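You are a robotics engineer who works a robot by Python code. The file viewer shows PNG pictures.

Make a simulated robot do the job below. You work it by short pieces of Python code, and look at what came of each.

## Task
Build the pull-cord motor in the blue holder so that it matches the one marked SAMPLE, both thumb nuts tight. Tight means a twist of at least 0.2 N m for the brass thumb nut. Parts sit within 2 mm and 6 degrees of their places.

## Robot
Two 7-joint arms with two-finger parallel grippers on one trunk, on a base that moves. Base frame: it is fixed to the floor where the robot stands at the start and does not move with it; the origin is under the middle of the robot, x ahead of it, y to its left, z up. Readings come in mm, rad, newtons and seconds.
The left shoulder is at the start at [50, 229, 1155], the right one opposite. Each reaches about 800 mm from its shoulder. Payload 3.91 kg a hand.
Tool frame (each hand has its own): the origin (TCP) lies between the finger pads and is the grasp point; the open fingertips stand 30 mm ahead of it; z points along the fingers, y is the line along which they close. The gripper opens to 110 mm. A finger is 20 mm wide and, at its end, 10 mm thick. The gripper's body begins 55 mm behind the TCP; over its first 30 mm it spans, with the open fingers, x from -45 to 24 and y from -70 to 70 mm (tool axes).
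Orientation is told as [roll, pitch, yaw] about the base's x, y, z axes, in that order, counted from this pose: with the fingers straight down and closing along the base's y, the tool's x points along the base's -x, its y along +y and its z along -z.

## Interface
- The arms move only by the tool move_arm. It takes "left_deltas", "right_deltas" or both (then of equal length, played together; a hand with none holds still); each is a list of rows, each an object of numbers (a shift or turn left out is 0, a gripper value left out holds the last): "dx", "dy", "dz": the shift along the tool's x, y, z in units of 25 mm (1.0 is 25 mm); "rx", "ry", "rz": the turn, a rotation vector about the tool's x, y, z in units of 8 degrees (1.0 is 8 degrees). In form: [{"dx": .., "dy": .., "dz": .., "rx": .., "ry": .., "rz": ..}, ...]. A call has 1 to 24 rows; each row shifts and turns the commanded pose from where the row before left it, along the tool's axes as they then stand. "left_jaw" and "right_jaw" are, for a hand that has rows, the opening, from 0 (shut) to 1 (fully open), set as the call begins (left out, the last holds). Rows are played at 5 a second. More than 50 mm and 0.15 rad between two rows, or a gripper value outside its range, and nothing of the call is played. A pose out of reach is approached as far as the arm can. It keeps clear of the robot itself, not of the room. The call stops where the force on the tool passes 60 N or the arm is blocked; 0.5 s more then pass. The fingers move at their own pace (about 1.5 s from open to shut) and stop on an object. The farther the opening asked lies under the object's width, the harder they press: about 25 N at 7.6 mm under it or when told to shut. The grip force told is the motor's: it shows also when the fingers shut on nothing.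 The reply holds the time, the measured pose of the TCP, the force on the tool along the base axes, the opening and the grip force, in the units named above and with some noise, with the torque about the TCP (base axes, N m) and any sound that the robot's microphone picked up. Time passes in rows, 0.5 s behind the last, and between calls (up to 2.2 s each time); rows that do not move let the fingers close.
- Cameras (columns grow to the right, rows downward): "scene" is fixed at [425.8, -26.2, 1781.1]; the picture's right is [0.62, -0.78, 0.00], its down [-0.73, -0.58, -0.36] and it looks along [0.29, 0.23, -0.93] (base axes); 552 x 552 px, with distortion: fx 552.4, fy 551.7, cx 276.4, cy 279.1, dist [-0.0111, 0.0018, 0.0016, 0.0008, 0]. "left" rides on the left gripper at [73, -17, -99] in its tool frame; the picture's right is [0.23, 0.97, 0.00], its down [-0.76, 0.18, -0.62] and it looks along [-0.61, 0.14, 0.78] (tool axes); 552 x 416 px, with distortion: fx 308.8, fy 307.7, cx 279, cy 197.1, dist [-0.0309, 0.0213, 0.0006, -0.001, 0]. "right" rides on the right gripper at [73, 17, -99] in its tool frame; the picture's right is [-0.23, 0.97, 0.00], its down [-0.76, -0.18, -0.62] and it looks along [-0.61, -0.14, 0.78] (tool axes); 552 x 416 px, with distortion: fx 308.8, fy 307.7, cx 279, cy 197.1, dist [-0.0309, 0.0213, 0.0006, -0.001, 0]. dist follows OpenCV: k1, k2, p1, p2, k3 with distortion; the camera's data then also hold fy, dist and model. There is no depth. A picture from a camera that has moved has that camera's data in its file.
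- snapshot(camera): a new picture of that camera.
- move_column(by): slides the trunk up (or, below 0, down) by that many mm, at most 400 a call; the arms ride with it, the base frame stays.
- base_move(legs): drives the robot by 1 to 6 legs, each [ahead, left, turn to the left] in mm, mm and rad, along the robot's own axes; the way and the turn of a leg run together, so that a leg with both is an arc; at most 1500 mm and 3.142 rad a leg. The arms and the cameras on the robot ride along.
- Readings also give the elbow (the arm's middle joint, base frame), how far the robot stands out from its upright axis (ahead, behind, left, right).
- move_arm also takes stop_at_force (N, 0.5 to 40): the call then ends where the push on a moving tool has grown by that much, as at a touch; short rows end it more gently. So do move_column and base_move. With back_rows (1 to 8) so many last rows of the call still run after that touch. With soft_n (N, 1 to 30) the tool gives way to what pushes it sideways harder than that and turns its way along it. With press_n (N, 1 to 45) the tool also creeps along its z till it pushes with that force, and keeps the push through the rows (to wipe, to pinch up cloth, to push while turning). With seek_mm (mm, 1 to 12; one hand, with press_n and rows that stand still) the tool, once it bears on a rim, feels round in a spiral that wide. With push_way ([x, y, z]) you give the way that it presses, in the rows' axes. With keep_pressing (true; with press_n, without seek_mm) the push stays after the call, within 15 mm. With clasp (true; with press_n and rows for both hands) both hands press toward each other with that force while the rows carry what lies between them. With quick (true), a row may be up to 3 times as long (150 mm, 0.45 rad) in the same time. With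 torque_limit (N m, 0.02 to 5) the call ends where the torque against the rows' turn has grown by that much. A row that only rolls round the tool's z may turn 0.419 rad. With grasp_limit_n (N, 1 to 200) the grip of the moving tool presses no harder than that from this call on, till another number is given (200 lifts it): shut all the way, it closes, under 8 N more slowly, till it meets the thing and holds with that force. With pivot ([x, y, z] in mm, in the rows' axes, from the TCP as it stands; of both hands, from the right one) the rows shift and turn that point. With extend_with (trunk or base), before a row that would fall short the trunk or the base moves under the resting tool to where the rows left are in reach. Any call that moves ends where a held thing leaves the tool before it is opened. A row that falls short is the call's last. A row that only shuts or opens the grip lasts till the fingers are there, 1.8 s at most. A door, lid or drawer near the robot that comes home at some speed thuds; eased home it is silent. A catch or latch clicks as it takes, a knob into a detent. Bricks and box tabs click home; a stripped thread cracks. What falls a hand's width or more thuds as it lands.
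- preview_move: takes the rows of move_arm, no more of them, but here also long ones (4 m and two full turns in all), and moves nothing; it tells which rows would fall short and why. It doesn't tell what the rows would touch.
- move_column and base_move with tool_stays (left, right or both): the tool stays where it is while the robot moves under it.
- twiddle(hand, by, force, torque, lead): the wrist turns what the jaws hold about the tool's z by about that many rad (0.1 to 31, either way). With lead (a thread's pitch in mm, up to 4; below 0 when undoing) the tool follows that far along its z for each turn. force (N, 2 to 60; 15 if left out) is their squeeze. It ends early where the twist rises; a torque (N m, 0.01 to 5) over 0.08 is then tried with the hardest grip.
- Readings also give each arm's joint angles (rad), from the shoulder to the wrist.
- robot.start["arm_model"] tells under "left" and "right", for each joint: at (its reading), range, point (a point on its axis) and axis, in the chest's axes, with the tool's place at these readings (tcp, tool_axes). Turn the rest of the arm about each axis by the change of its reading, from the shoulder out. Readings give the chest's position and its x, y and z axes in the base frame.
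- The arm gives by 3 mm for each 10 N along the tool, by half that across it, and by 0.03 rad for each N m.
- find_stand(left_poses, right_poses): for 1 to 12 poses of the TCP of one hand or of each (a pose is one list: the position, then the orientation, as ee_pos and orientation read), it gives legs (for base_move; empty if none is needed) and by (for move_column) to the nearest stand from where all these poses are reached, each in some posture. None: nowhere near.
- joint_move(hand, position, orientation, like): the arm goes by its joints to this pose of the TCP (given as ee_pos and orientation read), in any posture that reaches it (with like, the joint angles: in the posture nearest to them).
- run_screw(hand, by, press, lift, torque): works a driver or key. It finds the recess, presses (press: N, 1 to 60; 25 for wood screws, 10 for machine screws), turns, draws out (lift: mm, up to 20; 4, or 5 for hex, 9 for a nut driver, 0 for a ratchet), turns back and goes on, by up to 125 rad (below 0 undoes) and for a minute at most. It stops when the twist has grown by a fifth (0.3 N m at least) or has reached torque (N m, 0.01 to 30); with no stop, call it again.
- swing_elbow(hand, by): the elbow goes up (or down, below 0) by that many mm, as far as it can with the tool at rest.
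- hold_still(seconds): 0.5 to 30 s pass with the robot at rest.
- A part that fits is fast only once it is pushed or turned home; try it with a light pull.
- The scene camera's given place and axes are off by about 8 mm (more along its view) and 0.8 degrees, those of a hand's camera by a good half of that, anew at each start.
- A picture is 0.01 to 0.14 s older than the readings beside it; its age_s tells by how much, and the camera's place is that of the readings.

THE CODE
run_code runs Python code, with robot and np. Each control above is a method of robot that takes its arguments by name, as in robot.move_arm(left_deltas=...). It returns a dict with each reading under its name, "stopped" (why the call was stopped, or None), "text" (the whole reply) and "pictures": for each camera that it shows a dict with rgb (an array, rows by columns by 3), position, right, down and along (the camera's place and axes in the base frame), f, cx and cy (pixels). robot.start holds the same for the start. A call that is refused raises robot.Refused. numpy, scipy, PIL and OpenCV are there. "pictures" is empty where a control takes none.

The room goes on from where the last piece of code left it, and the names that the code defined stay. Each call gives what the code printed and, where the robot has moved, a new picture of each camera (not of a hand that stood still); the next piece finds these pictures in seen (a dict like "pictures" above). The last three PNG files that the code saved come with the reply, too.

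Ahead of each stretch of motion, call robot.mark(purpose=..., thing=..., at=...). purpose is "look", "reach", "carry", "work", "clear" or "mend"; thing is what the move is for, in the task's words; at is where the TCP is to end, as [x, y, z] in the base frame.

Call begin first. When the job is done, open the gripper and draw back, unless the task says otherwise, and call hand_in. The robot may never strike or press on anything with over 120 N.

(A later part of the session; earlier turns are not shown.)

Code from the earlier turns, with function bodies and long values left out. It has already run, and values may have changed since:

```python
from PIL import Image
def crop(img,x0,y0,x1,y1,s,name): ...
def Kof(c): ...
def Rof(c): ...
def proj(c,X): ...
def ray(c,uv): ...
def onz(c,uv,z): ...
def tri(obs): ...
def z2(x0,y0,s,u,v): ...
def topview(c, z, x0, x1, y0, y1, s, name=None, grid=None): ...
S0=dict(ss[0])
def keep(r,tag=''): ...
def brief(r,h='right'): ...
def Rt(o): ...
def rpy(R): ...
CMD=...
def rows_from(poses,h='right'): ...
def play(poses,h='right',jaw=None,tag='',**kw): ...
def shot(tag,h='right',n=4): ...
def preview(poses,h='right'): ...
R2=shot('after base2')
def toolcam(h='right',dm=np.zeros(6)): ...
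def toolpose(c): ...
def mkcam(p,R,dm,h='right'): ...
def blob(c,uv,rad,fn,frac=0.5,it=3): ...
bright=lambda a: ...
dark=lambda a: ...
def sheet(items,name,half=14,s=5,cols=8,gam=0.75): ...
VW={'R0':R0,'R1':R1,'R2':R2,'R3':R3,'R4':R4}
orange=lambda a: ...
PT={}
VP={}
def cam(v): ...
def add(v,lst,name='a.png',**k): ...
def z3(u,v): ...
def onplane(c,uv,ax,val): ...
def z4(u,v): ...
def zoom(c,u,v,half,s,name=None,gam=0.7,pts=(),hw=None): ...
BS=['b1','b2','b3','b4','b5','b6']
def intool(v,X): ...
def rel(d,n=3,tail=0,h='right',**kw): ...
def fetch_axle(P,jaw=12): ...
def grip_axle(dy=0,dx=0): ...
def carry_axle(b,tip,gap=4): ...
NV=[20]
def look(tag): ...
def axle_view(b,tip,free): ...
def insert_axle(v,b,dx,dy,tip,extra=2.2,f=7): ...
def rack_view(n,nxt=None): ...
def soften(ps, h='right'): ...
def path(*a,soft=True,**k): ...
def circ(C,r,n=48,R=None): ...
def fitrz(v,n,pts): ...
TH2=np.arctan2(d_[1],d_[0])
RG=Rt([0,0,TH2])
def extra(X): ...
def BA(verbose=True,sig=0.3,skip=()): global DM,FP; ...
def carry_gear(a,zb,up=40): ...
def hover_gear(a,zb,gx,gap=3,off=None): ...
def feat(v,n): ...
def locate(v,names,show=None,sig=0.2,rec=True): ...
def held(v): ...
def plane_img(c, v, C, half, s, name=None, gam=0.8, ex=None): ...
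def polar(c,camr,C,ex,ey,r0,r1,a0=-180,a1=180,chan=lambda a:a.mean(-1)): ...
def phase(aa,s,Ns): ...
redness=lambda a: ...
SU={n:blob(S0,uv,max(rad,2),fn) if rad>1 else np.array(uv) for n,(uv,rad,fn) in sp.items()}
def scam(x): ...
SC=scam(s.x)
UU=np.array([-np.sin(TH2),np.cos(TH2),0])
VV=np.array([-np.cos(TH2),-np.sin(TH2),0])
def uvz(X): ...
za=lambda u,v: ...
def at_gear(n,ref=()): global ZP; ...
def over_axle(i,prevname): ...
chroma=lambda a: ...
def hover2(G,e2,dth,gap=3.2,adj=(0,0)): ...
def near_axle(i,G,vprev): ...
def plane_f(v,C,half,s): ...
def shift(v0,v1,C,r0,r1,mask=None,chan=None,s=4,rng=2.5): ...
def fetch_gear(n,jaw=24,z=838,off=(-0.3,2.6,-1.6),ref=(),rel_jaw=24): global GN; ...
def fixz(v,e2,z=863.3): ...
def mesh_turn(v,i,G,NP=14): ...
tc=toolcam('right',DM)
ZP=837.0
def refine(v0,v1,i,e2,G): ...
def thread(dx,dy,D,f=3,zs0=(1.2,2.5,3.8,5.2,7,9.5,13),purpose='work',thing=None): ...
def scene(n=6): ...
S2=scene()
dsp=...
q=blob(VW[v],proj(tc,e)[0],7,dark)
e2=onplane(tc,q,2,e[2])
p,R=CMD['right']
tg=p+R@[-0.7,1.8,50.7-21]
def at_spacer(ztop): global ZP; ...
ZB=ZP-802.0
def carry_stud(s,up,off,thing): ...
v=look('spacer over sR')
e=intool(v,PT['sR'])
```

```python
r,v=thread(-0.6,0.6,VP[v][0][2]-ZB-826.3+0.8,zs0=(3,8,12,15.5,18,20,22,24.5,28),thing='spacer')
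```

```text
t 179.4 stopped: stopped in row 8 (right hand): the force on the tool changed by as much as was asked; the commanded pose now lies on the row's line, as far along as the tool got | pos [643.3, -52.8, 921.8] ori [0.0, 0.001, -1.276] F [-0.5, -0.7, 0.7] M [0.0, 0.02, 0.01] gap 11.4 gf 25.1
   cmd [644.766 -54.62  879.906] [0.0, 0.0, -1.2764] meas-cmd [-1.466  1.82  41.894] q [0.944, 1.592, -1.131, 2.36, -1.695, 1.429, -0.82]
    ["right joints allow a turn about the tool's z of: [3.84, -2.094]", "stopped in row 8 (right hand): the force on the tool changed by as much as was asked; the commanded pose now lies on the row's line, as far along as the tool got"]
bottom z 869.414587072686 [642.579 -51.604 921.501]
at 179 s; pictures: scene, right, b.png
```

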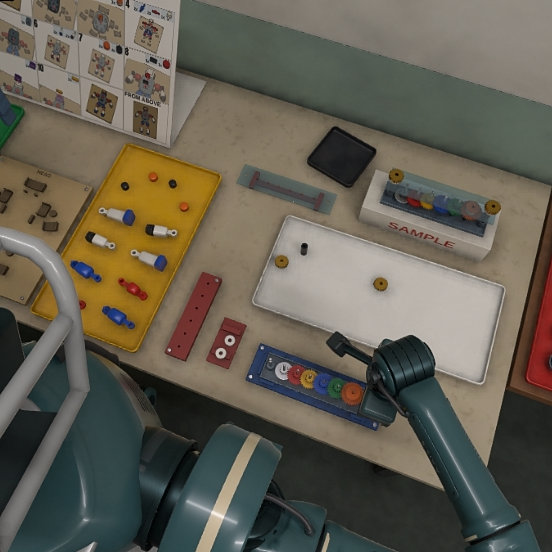

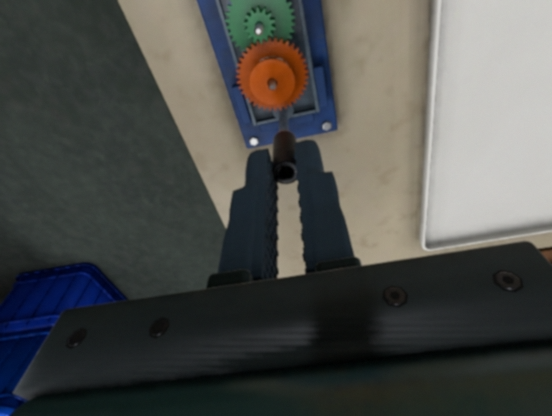

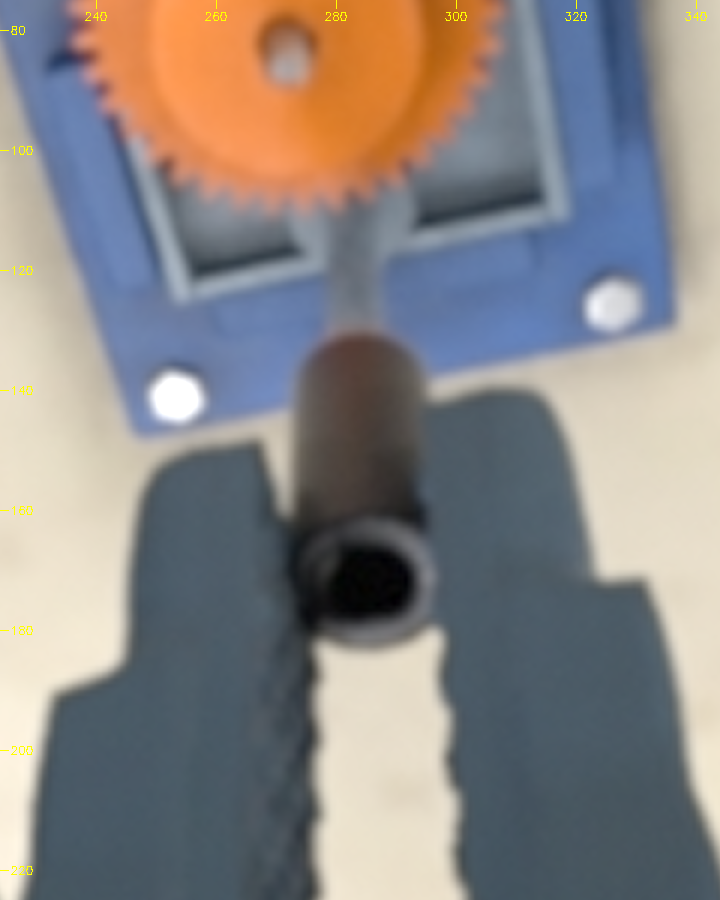

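```python
vp='V%d'%(NV[0]-1)
for vv in (vp,v):
    locate(vv,['hNR','hFR']); print(intool(vv,PT['sR']),intool(vv,np.r_[PT['sR'][:2],826.3]))
print('seen',onplane(tc,blob(VW[vp],(285,126.4),5,bright),2,intool(vp,PT['sR'])[2]))
zoom(VW[v],284,135,25,18,'b.png',gam=0.8,pts=[tuple(p) for p in proj(tc,circ([0,0,ZB],6.2,16))]+[(*proj(cam(v),np.r_[PT['sR'][:2],z])[0],(255,0,255)) for z in (826,840,850,871)]);
```

```text
V74 pose [641.311 -50.953 941.221] [    0.748     0.845 -1274.435] d [-1.105  0.35  -0.946] act-cmd [-2.706  3.266 -3.266] res {'hNR': 0.55, 'hFR': 3.68}
[-1.386  1.327 70.098] [ -1.424   1.293 114.92 ]
V75 pose [642.583 -51.235 920.518] [   -0.358     0.128 -1275.307] d [ 0.004  0.369 -0.983] act-cmd [-2.183  3.385 40.612] res {'hNR': 0.6, 'hFR': 3.25}
[-0.692  0.264 49.395] [-0.698  0.28  94.218]
seen [-0.613  0.742 70.098]
at 179 s; pictures: b.png
```

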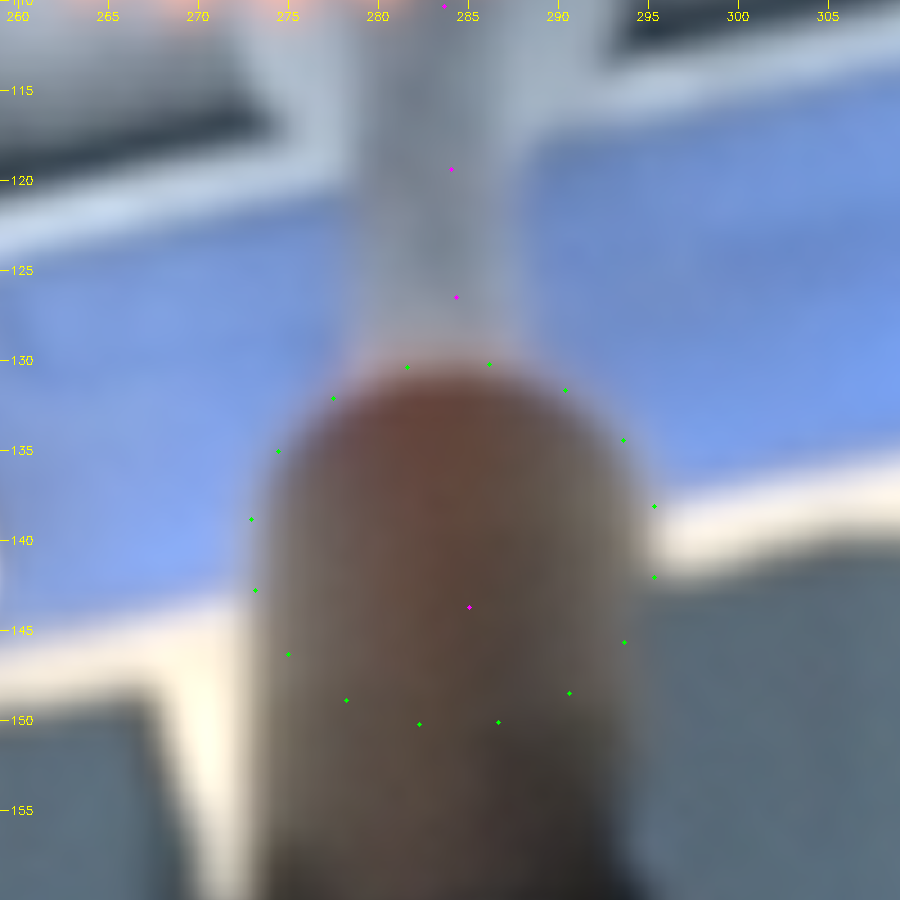

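```python
VP[v]=toolpose(VW[v]); CMD['right'][0][2]=923.3
r,v=thread(0.1,-0.35,VP[v][0][2]-ZB-826.3+0.8,f=7,zs0=(0.6,1.8,3.2,5,7.5,11),thing='spacer')
```

```text
t 183.1 stopped: None | pos [641.7, -51.5, 881.1] ori [0.002, 0.001, -1.276] F [1.1, 0.5, -0.6] M [0.0, 0.03, -0.02] gap 11.4 gf 25.5
   cmd [644.402 -54.625 879.385] [0.0, 0.0, -1.2764] meas-cmd [-2.702  3.125  1.715] q [0.857, 1.559, -1.201, 2.325, -1.815, 1.325, -0.805]
    ["right joints allow a turn about the tool's z of: [3.665, -2.094]"]
bottom z 828.2594993766328 [641.93  -51.629 880.346]
at 183 s; pictures: scene, right, b.png
```

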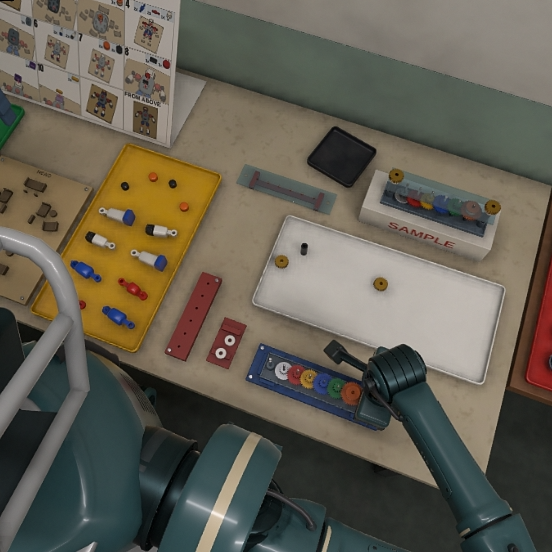

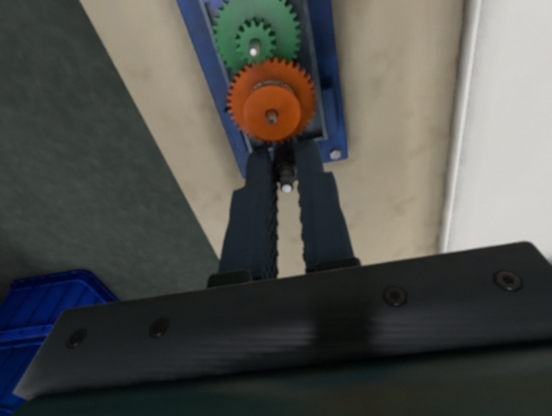

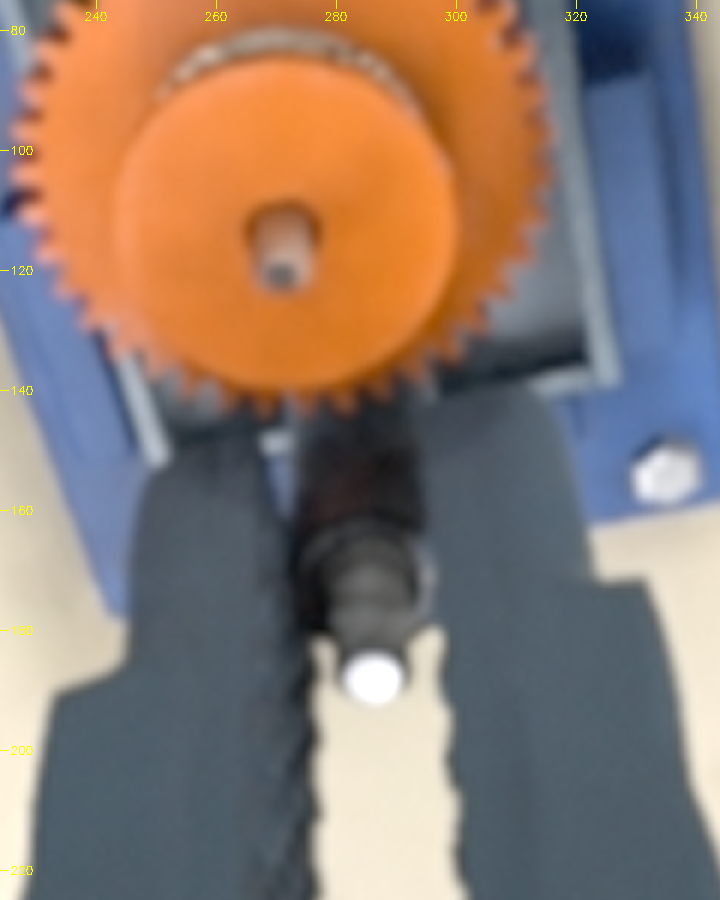

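```python
CMD['right'][0][2]=881.9
r=play(rel([0,0,2.6],2),tag='seat spacer'); print(toolpose(shot('seat'))[0])
p,R=CMD['right']
robot.mark(purpose='clear',thing='spacer',at=[float(p[0]),float(p[1]),925])
play([(p,R)],jaw=22,tag='release')
tg=np.r_[PT['sp1'][:2],854.3]-np.array([-0.6,2.3,-1.5])
robot.mark(purpose='reach',thing='spacer',at=tg.tolist())
r=play(path([[p[0],p[1],940],[tg[0],tg[1],930],tg+[0,0,20],tg],RG,blend=32,vmax=38),tag='to sp1')
def at_spacer(ztop):
    global ZP
    v=look('at spacer'); VP[v]=toolpose(VW[v]); ZP=VP[v][0][2]; zt=ZP-ztop
    zoom(VW[v],284,160,40,10,'b.png',gam=0.5,pts=[tuple(p) for p in proj(tc,circ([0,0,zt],6.2,16))]+[tuple(p) for p in proj(tc,circ([0,0,ZP-802],6.2,16))]); print('ZP',ZP)
    return v
v=at_spacer(833.2)
```

```text
t 183.6 stopped: None | pos [643.4, -51.5, 879.2] ori [0.002, 0.001, -1.276] F [0.2, -0.3, 4.0] M [-0.01, 0.03, 0.0] gap 11.4 gf 25.1
   cmd [644.402 -54.625 879.3  ] [0.0, 0.0, -1.2764] meas-cmd [-1.002  3.125 -0.1  ] q [0.853, 1.557, -1.203, 2.323, -1.82, 1.321, -0.805]
    ["right joints allow a turn about the tool's z of: [3.665, -2.094]"]
[643.135 -51.472 878.629]
t 184.2 stopped: None | pos [642.4, -51.2, 877.4] ori [0.002, 0.001, -1.276] F [0.0, 0.9, -0.3] M [0.01, 0.0, 0.01] gap 22.6 gf 0.1
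   cmd [644.402 -54.625 879.3  ] [0.0, 0.0, -1.2764] meas-cmd [-2.002  3.425 -1.9  ] q [0.852, 1.555, -1.204, 2.321, -1.824, 1.319, -0.803]
    ["right joints allow a turn about the tool's z of: [3.665, -2.094]"]
t 187.5 stopped: None | pos [810.3, 205.8, 853.5] ori [0.002, 0.001, -1.276] F [0.3, -0.5, 0.8] M [0.02, 0.0, 0.01] gap 22.6 gf 0.1
   cmd [810.769 202.914 855.8  ] [0.0, 0.0, -1.2764] meas-cmd [-0.469  2.886 -2.3  ] q [1.131, 0.489, -1.26, 1.421, -1.965, 1.599, -0.733]
    ["right joints allow a turn about the tool's z of: [4.014, -2.269]"]
ZP 852.4703408300653
at 188 s; pictures: scene, right, b.png
```

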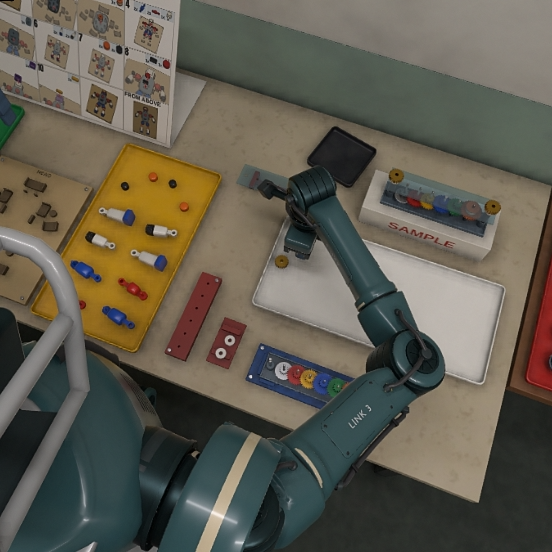

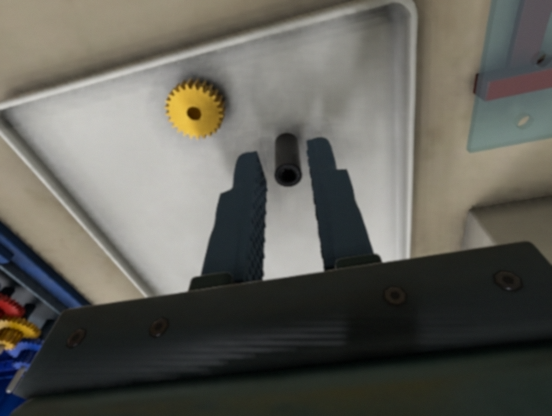

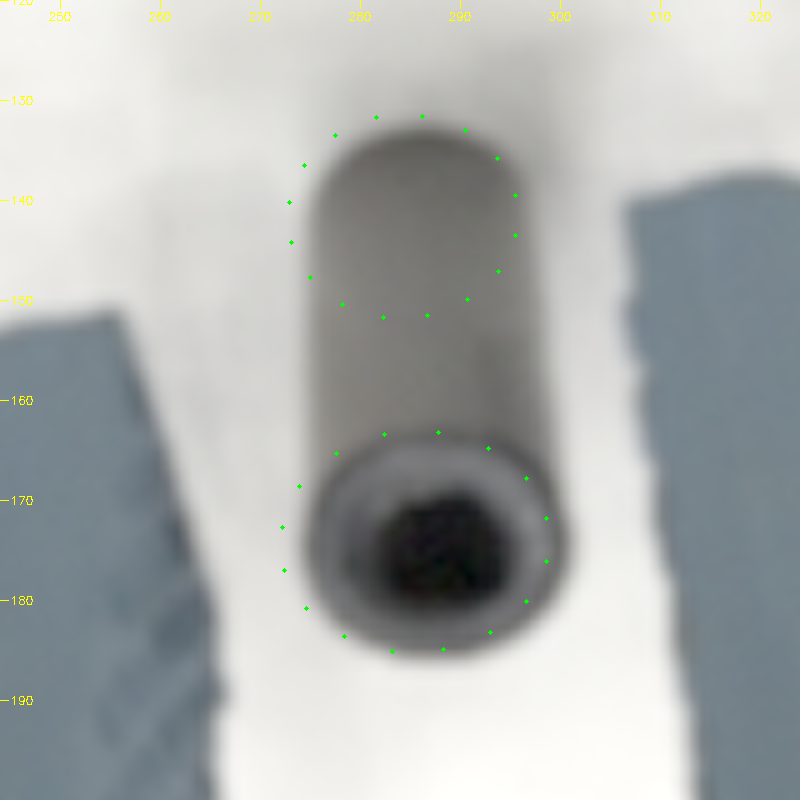

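```python
r=play(rel([-0.2,1.0,0],1,tail=2),jaw=0,tag='grip spacer')
ZP=852.9; ZB=ZP-802.0
r=carry_stud('sL',20,(-0.6,2.6,-2.2),'spacer')
v=look('spacer over sL'); locate(v,['hNL','hFL']); e=intool(v,PT['sL']); print(e)
zoom(VW[v],284,150,45,10,'b.png',gam=0.6,pts=[tuple(p) for p in proj(tc,circ([0,0,ZB-31],6.2,16))]+[tuple(p) for p in proj(tc,circ([0,0,ZB],6.2,16))]+[(*proj(tc,e)[0],(255,0,255))]);
```

```text
t 188.5 stopped: None | pos [810.4, 205.7, 853.5] ori [0.002, 0.001, -1.276] F [0.3, -0.7, 1.1] M [-0.02, -0.04, 0.0] gap 11.9 gf 25.7
   cmd [811.784 203.013 855.8  ] [0.0, 0.0, -1.2764] meas-cmd [-1.384  2.687 -2.3  ] q [1.131, 0.489, -1.26, 1.421, -1.965, 1.599, -0.733]
    ["right joints allow a turn about the tool's z of: [4.014, -2.269]"]
t 191.5 stopped: None | pos [591.0, 116.0, 941.6] ori [0.002, 0.001, -1.276] F [-0.5, 1.2, 0.7] M [-0.02, 0.01, 0.03] gap 11.9 gf 25.2
   cmd [592.716 114.58  944.3  ] [0.0, 0.0, -1.2764] meas-cmd [-1.716  1.42  -2.7  ] q [1.189, 0.922, -1.283, 2.461, -1.735, 1.731, -0.106]
    ["right joints allow a turn about the tool's z of: [3.142, -2.793]"]
V78 pose [590.932 115.362 940.996] [    1.741     0.636 -1275.805] d [ 0.462 -0.194 -0.364] act-cmd [-1.784  0.781 -3.304] res {'hNL': 0.45, 'hFL': 0.39}
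[ 1.352  1.54  69.653]
at 192 s; pictures: scene, right, b.png
```

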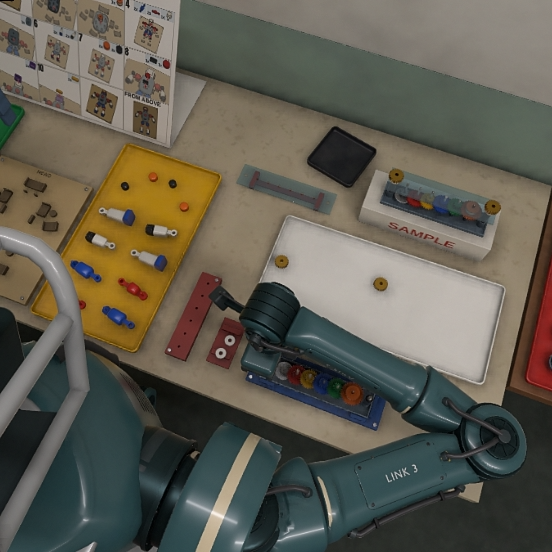

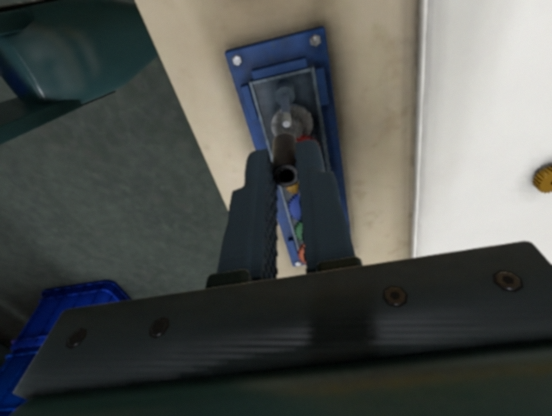

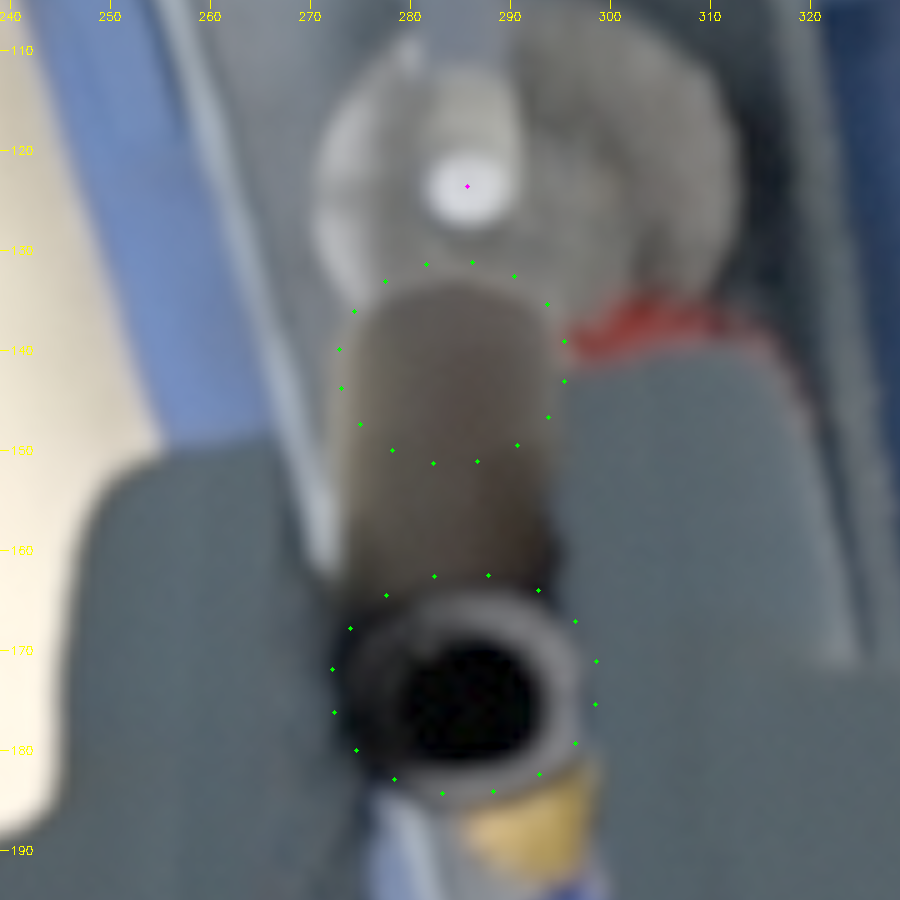

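```python
G=np.array([-0.9,0,0]); e2=onplane(tc,blob(VW[v],proj(tc,e)[0],5,bright),2,e[2]); v0=v; dS=e2-e; print(e2)
p,R=CMD['right']; tg=p+R@[1.7,0.7,e[2]-ZB-3]
r=play(path([tg+[0,0,8],tg],vmax=10),tag='hover spacer')
v=look('spacer near sL'); locate(v,['hNL','hFL']); print('err',intool(v,PT['sL'])+dS-[G[0],G[1],ZB])
```

```text
[ 1.322  1.783 69.653]
t 192.6 stopped: None | pos [590.8, 118.1, 926.2] ori [0.002, 0.001, -1.276] F [0.4, 0.3, -0.3] M [0.04, 0.03, -0.02] gap 11.9 gf 24.9
   cmd [592.892 116.41  928.547] [0.0, 0.0, -1.2764] meas-cmd [-2.092  1.69  -2.347] q [1.154, 0.911, -1.314, 2.45, -1.796, 1.71, -0.108]
    ["right joints allow a turn about the tool's z of: [3.142, -2.793]"]
V79 pose [590.125 118.59  925.894] [    1.388     0.856 -1276.132] d [ 0.081 -0.219  0.088] act-cmd [-2.767  2.179 -2.653] res {'hNL': 0.5, 'hFL': 0.52}
err [-1.103  1.662  3.648]
at 193 s; pictures: scene, right
```

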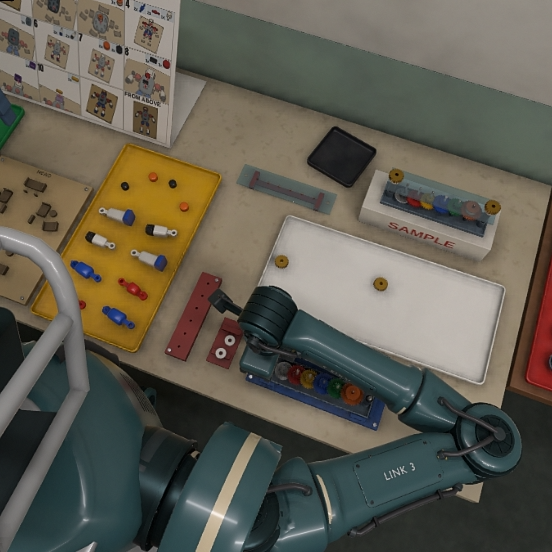

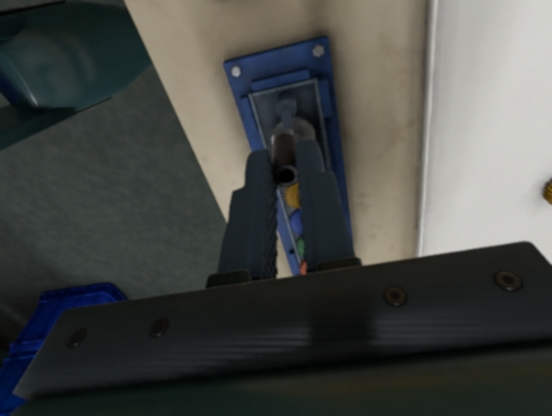

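```python
r=play(rel([-0.9,1.3,1.8],2,tail=1),tag='align')
v=look('spacer near sL'); locate(v,['hNL','hFL']); err=intool(v,PT['sL'])+dS-[G[0],G[1],ZB]; print('err',err)
```

```text
t 193.3 stopped: None | pos [591.2, 118.6, 924.0] ori [0.002, 0.001, -1.276] F [-0.3, 0.0, 0.0] M [-0.02, -0.02, 0.01] gap 11.9 gf 25.0
   cmd [594.398 115.926 926.747] [0.0, 0.0, -1.2764] meas-cmd [-3.198  2.674 -2.747] q [1.148, 0.913, -1.318, 2.445, -1.803, 1.707, -0.115]
    ["right joints allow a turn about the tool's z of: [3.142, -2.793]"]
V80 pose [591.44  118.568 924.128] [    1.887     0.551 -1275.896] d [ 0.165  0.019 -0.236] act-cmd [-2.957  2.642 -2.619] res {'hNL': 0.3, 'hFL': 0.26}
err [-0.683  0.386  1.881]
at 193 s; pictures: scene
```

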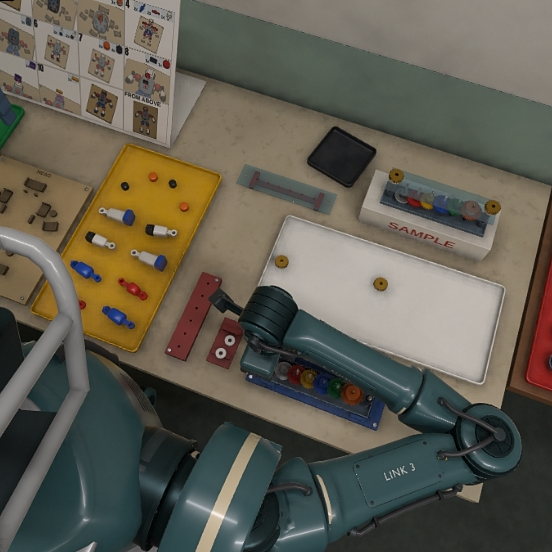

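```python
r,v=thread(-0.5,0.2,VP[v][0][2]-ZB-826.5+1.0,f=7,zs0=(0.8,2,3.3,4.8,7,10),thing='spacer')
```

```text
t 197.3 stopped: None | pos [592.0, 117.4, 875.8] ori [0.002, 0.001, -1.276] F [-0.3, 0.1, 1.5] M [0.0, 0.01, 0.0] gap 11.9 gf 25.1
   cmd [594.734 115.506 879.019] [0.0, 0.0, -1.2764] meas-cmd [-2.734  1.894 -3.219] q [1.045, 0.92, -1.401, 2.398, -1.972, 1.625, -0.159]
    ["right joints allow a turn about the tool's z of: [3.316, -2.967]"]
bottom z 825.1863666022921 [592.098 118.288 876.086]
at 197 s; pictures: scene, right, b.png
```

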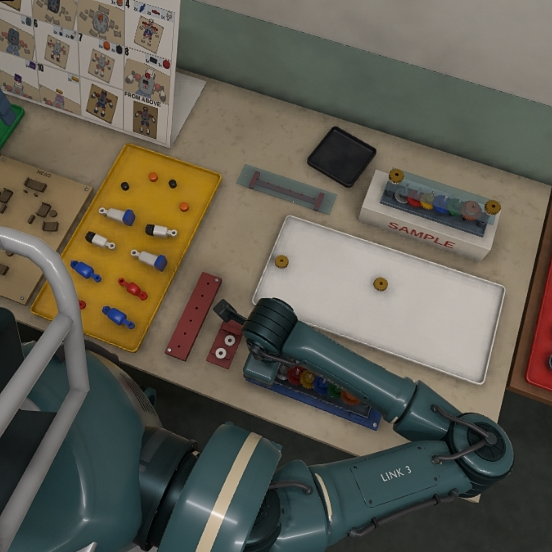

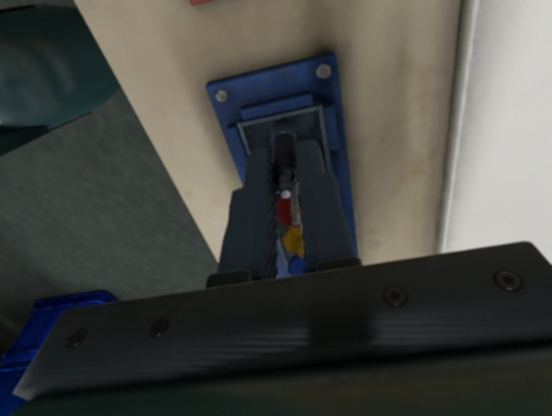

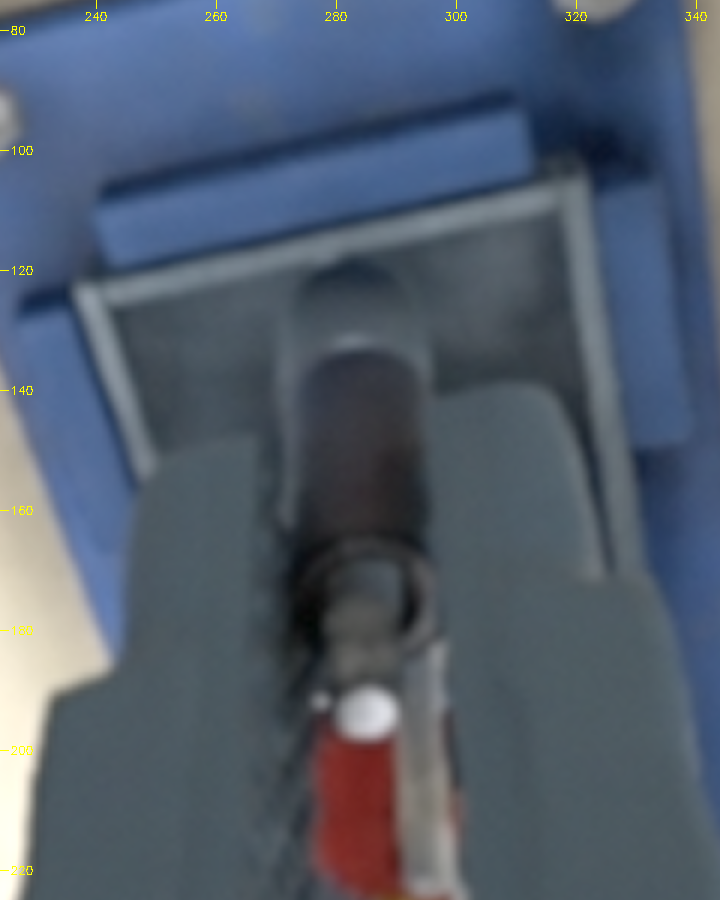

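```python
a=zoom(R2,270,190,30,8,hw=70,gam=1); b=zoom(VW['V77'],505,80,80,4,hw=47,gam=1); c=zoom(S0,287,189,30,9,hw=55,gam=1)
Image.fromarray(a).save('a.png');Image.fromarray(b).save('b.png');Image.fromarray(c).save('c.png'); print(VW['V77']['tag'])
```

```text
at spacer
at 197 s; pictures: a.png, b.png, c.png
```

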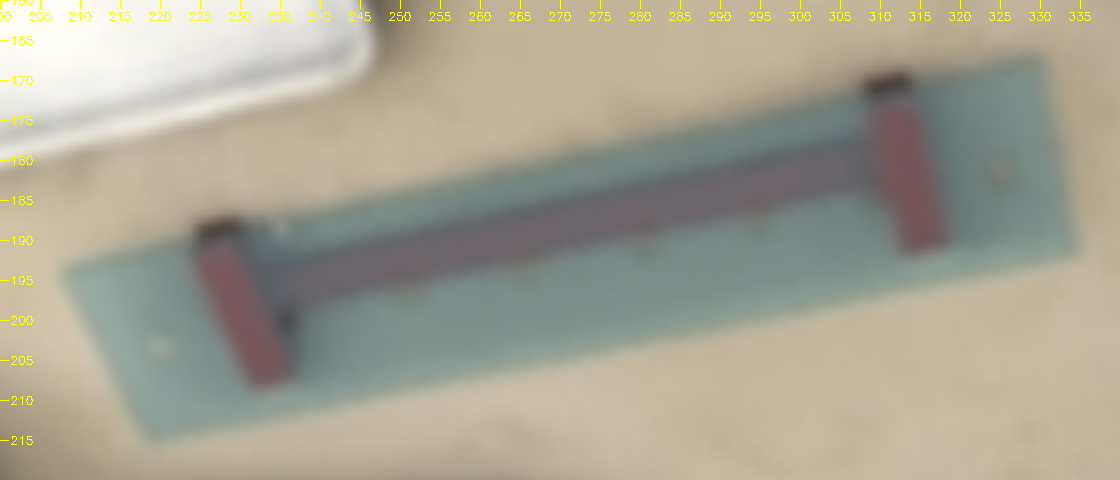

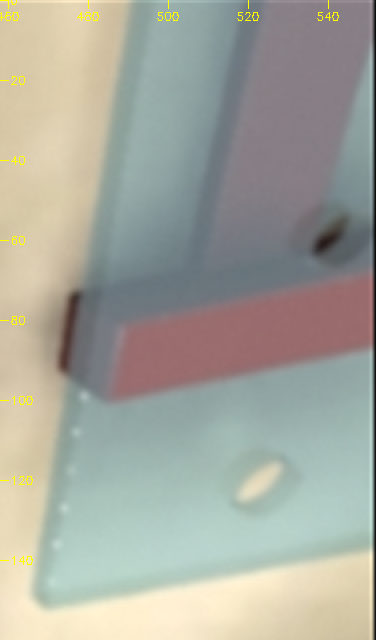

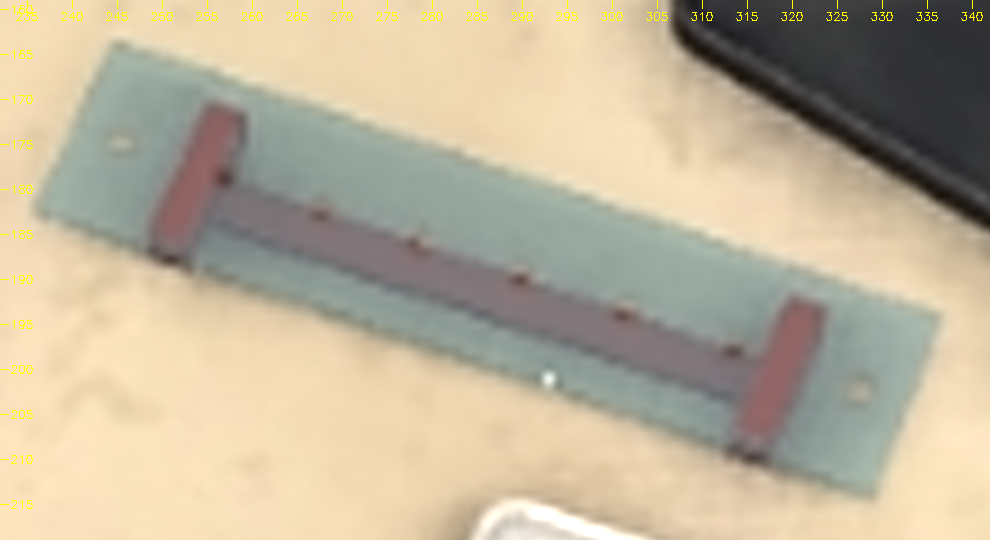

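```python
co={'hR':[(SC,(327.4,202.2)),(cam('R2'),(219.9,203.2)),(cam('V77'),(522.8,120.3))],'hL':[(SC,(245.3,174.8)),(cam('R2'),(325.1,181.2))],
'h6':[(SC,(313.5,198)),(cam('R2'),(235.7,199.8)),(cam('V77'),(540.5,58.7))],
'cNR':[(SC,(329.2,214.3)),(cam('R2'),(208,193.3)),(cam('V77'),(468,151))],'cFR':[(SC,(336.7,194)),(cam('R2'),(219,215.7))],'cNL':[(SC,(235.7,182.3)),(cam('R2'),(330.3,167))],'cFL':[(SC,(245,163.3)),(cam('R2'),(334.7,192))],
'rib':[(SC,(317.5,208.6)),(cam('R2'),(225.3,191.5)),(cam('V77'),(485,100))]}
CO={}
for k,o in co.items(): X,e_=tri(o); CO[k]=X; print(k,X,uvz(X),e_)
zc=CO['hR'][2]
H=np.array([uvz(onz(SC,q,zc)) for q in [(245.3,174.8),(257,178.6),(267.6,182.6),(278.2,186),(289.7,189.8),(301.3,193.8),(313.5,198),(327.4,202.2)]]); print(H,np.diff(H[:,1]))
print(np.diff([uvz(PT[n])[1] for n in ['sL']+BS+['sR']]))
```

```text
hR [924.336 230.608 812.034] [951.483 -47.508 812.034] [array([ 0., -0.]), array([0.2, 0.1]), array([-1. ,  0.5])]
hL [872.156 399.051 814.051] [950.421 128.829 814.051] [array([-0. , -0.1]), array([-0.1, -0.1])]
h6 [914.624 258.008 813.529] [950.139 -18.468 813.529] [array([ 0.1, -0.2]), array([ 0.5, -0.1]), array([-2.4,  2.4])]
cNR [905.04  212.263 811.14 ] [927.694 -59.465 811.14 ] [array([ 0. , -0.2]), array([-0.1,  0.3]), array([-1.5, -0.6])]
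cFR [950.276 226.611 813.885] [975.147 -58.86  813.885] [array([ 0. , -0.2]), array([-0.1, -0.2])]
cNL [847.745 404.488 810.798] [928.638 141.115 810.798] [array([0., 0.]), array([0., 0.])]
cFL [893.727 417.402 813.03 ] [976.389 140.132 813.03 ] [array([-0.1, -0.2]), array([-0.2, -0.2])]
rib [902.783 239.175 808.152] [933.343 -33.056 808.152] [array([-0. , -0.3]), array([-0.7,  0.3]), array([-1.5, -2.1])]
[[951.366 129.27  812.034]
 [951.583 103.732 812.034]
 [950.566  80.25  812.034]
 [950.863  57.404 812.034]
 [950.946  32.659 812.034]
 [950.671   7.708 812.034]
 [950.403 -18.37  812.034]
 [951.362 -47.46  812.034]] [-25.538 -23.482 -22.846 -24.745 -24.951 -26.079 -29.09 ]
[-24.791 -24.201 -23.138 -25.067 -24.535 -26.146 -28.62 ]
at 197 s; pictures: none, as the robot has not moved
```

```python
CC=(CO['hR']+CO['hL'])/2; print(CC,uvz(CC))
for dv in (0,-20,-40):
    for z in (834,900):
        print(dv,z,end=' '); preview([(np.r_[(CC+dv*VV)[:2],z],RG)])
print(robot.find_stand(right_poses=[[CC[0],CC[1],834,0,0,TH2],[CC[0],CC[1],920,0,0,TH2],[617,33,900,0,0,TH2],[557,202,840,0,0,TH2]])['text'])
S3=scene(); crop(S3['rgb'],0,300,280,552,4,'a.png')
```

```text
[898.246 314.829 813.042] [950.952  40.66  813.042]
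0 834 right hand would fall short: row 1 (row 1: the arm is stretched; short by 11.0 mm and 0.0 rad; the last pose is in reach with the trunk moved by -50.0 mm; with extend_with the robot looks for a place from which the rows are in reach)
0 900 every row is in reach
-20 834 right hand would fall short: row 1 (row 1: the arm is stretched; short by 6.0 mm and 0.0 rad; the last pose is in reach with the trunk moved by -50.0 mm; with extend_with the robot looks for a place from which the rows are in reach)
-20 900 every row is in reach
-40 834 every row is in reach
-40 900 every row is in reach
legs: [[0.0, 75.0, 0.0], [0.0, 0.0, 1.571]]
by: 0.0
at 197 s; pictures: scene, a.png
```

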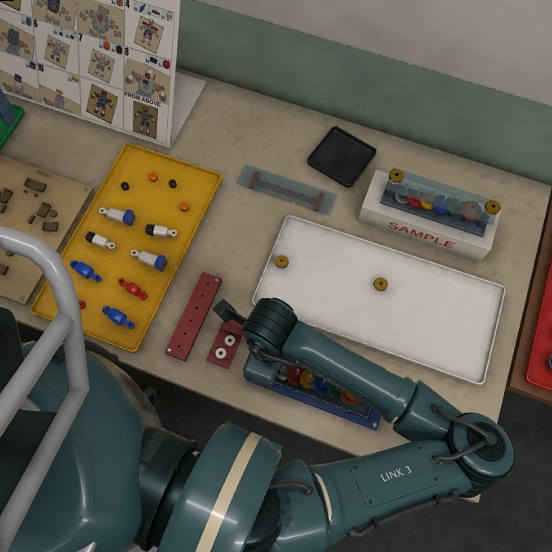

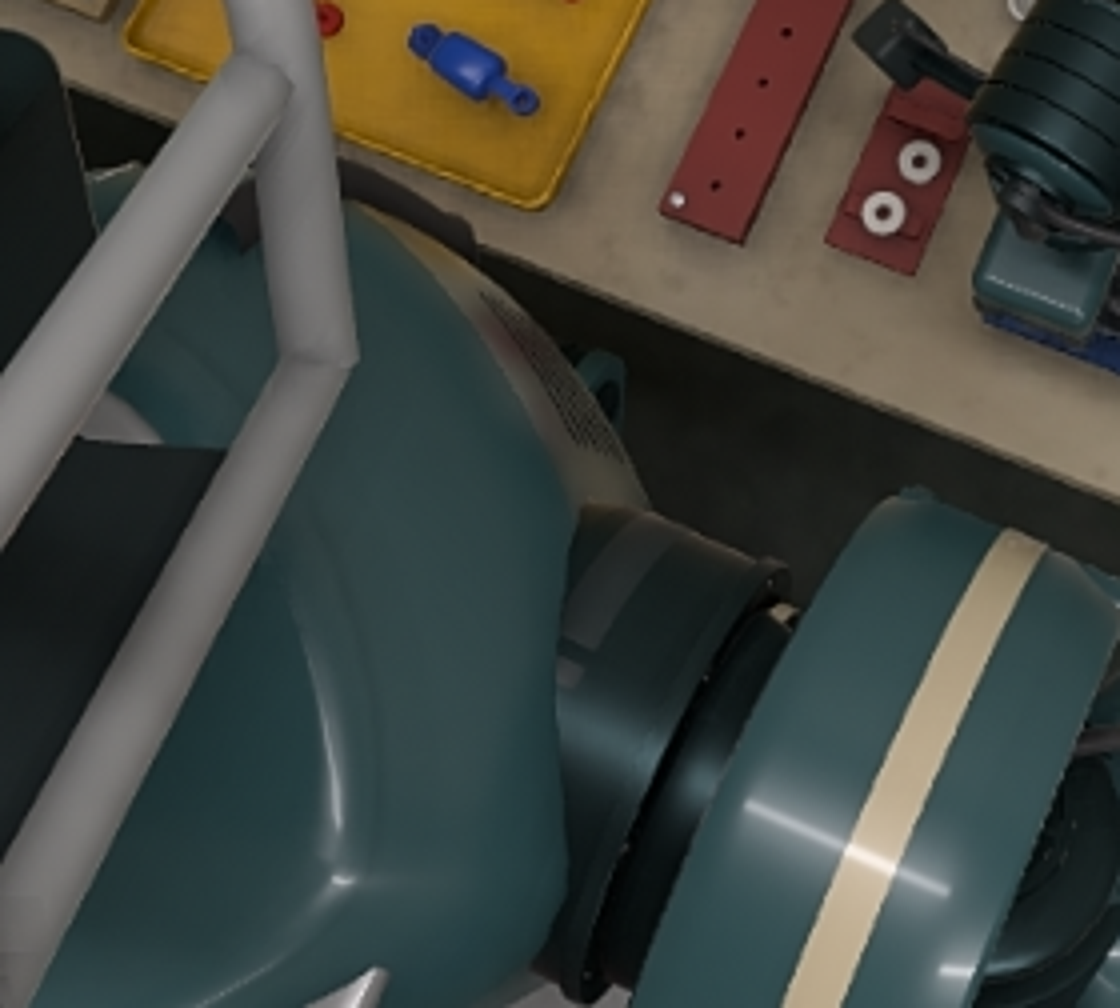

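```python
p,R=CMD['right']
robot.mark(purpose='clear',thing='spacer',at=[float(p[0]),float(p[1]),945])
play([(p,R)],jaw=22,tag='release')
r0=play(path([p+[0,0,70]],soft=False,vmax=30),tag='lift')
VL=look('after spacers'); locate(VL,['hNL','hFL'])
robot.mark(purpose='reach',thing='cover',at=[float(CC[0]),float(CC[1]),834])
r=keep(robot.base_move(legs=[[0,110,0]]),'base3'); brief(r); print(r['robot x, y, heading'],r['chest position'],r0['chest position'],r['chest axes'],r0['chest axes'],r['stopped'])
```

```text
t 197.8 stopped: None | pos [592.2, 117.4, 875.8] ori [0.004, 0.001, -1.276] F [0.3, 0.1, 0.5] M [0.01, 0.02, -0.02] gap 21.8 gf 0.1
   cmd [594.734 115.506 879.019] [0.0, 0.0, -1.2764] meas-cmd [-2.534  1.894 -3.219] q [1.045, 0.92, -1.401, 2.398, -1.972, 1.625, -0.159]
    ["right joints allow a turn about the tool's z of: [3.316, -2.967]"]
t 199.0 stopped: None | pos [592.8, 118.3, 945.8] ori [0.004, 0.001, -1.276] F [0.1, 0.3, -0.2] M [-0.04, 0.01, 0.04] gap 21.8 gf 0.0
   cmd [594.734 115.506 949.019] [0.0, 0.0, -1.2764] meas-cmd [-1.934  2.794 -3.219] q [1.187, 0.908, -1.26, 2.452, -1.721, 1.749, -0.105]
    ["right joints allow a turn about the tool's z of: [3.142, -2.793]"]
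V82 pose [592.861 117.894 946.045] [    3.137     0.889 -1276.214] d [ 0.242 -0.494  0.258] act-cmd [-1.873  2.388 -2.974] res {'hNL': 0.31, 'hFL': 0.39}
t 200.7 stopped: None | pos [564.4, 226.7, 946.3] ori [0.002, 0.001, -1.276] F [0.1, -0.3, 0.1] M [0.06, 0.03, 0.04] gap 21.8 gf 0.1
[241.5, 316.7, 0.263] [242.8, 313.1, 1156.5] [273.5, 205.2, 1156.7] [[0.9646, 0.2635, 0.0], [-0.2635, 0.9646, 0.0004], [0.0001, -0.0004, 1.0]] [[0.9646, 0.2636, 0.0], [-0.2636, 0.9646, 0.0], [0.0, 0.0, 1.0]] None
at 201 s; pictures: scene, right, left
```

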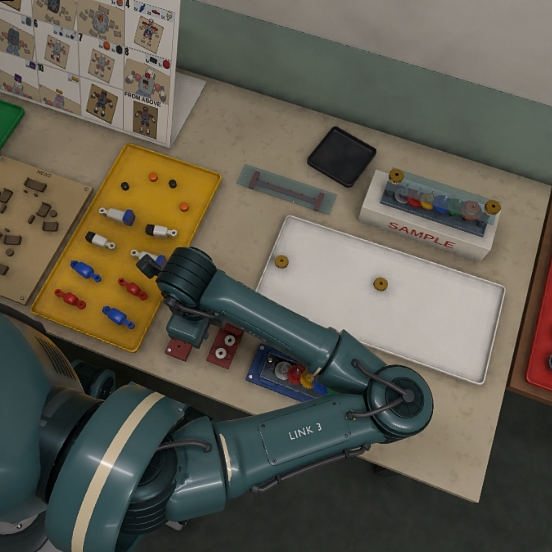

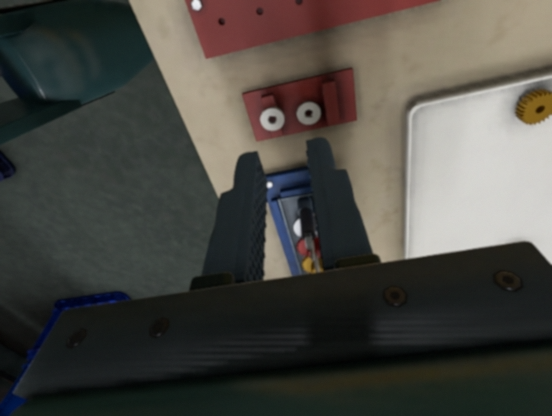

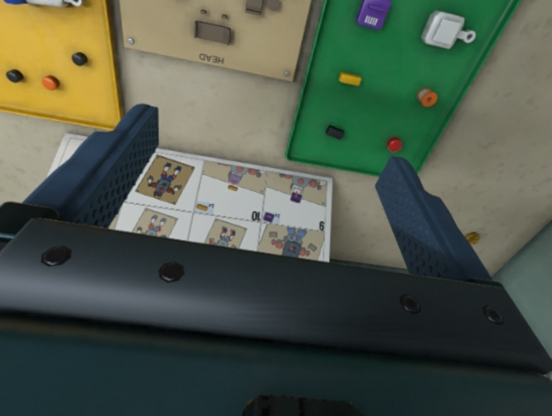

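```python
CMD['right'][0]=np.array(r['right_ee_pos'],float)
v=look('after base3'); VWASH=v; uv=locate(v,['w1','w2','nut1','hNL'])
CMD['right'][0]=VP[v][0]+[0.3,0,0.8]
zoom(VW[v],298,105,42,9,'a.png',hw=62,gam=1)
tg=np.r_[CC[:2],900]
robot.mark(purpose='reach',thing='cover',at=[float(CC[0]),float(CC[1]),834])
preview([(np.r_[CC[:2],834],RG)])
r=play(path([np.r_[CC[:2]-30*UU[:2],935],tg],RG,blend=50),jaw=64,tag='to cover')
v=look('over cover'); VP[v]=toolpose(VW[v]); VC1=v
crop(VW[v]['rgb'],150,0,430,290,3.5,'b.png')
```

```text
V83 pose [563.321 226.856 945.697] [    1.535     0.021 -1275.598] d [-0.559 -0.054 -0.198] act-cmd [-1.079  0.156 -0.603] res {'w1': 0.03, 'w2': 0.34, 'nut1': 0.05, 'hNL': 0.49}
every row is in reach
t 203.7 stopped: None | pos [898.1, 316.5, 901.3] ori [0.002, 0.001, -1.276] F [-0.3, 0.0, 0.8] M [0.02, -0.01, -0.03] gap 63.9 gf 0.1
   cmd [898.246 314.829 900.   ] [0.0, 0.0, -1.2764] meas-cmd [-0.146  1.671  1.3  ] q [1.377, 0.222, -1.318, 0.67, -1.852, 1.55, -1.173]
    ["right joints allow a turn about the tool's z of: [4.189, -1.745]"]
at 204 s; pictures: scene, right, a.png, b.png
```

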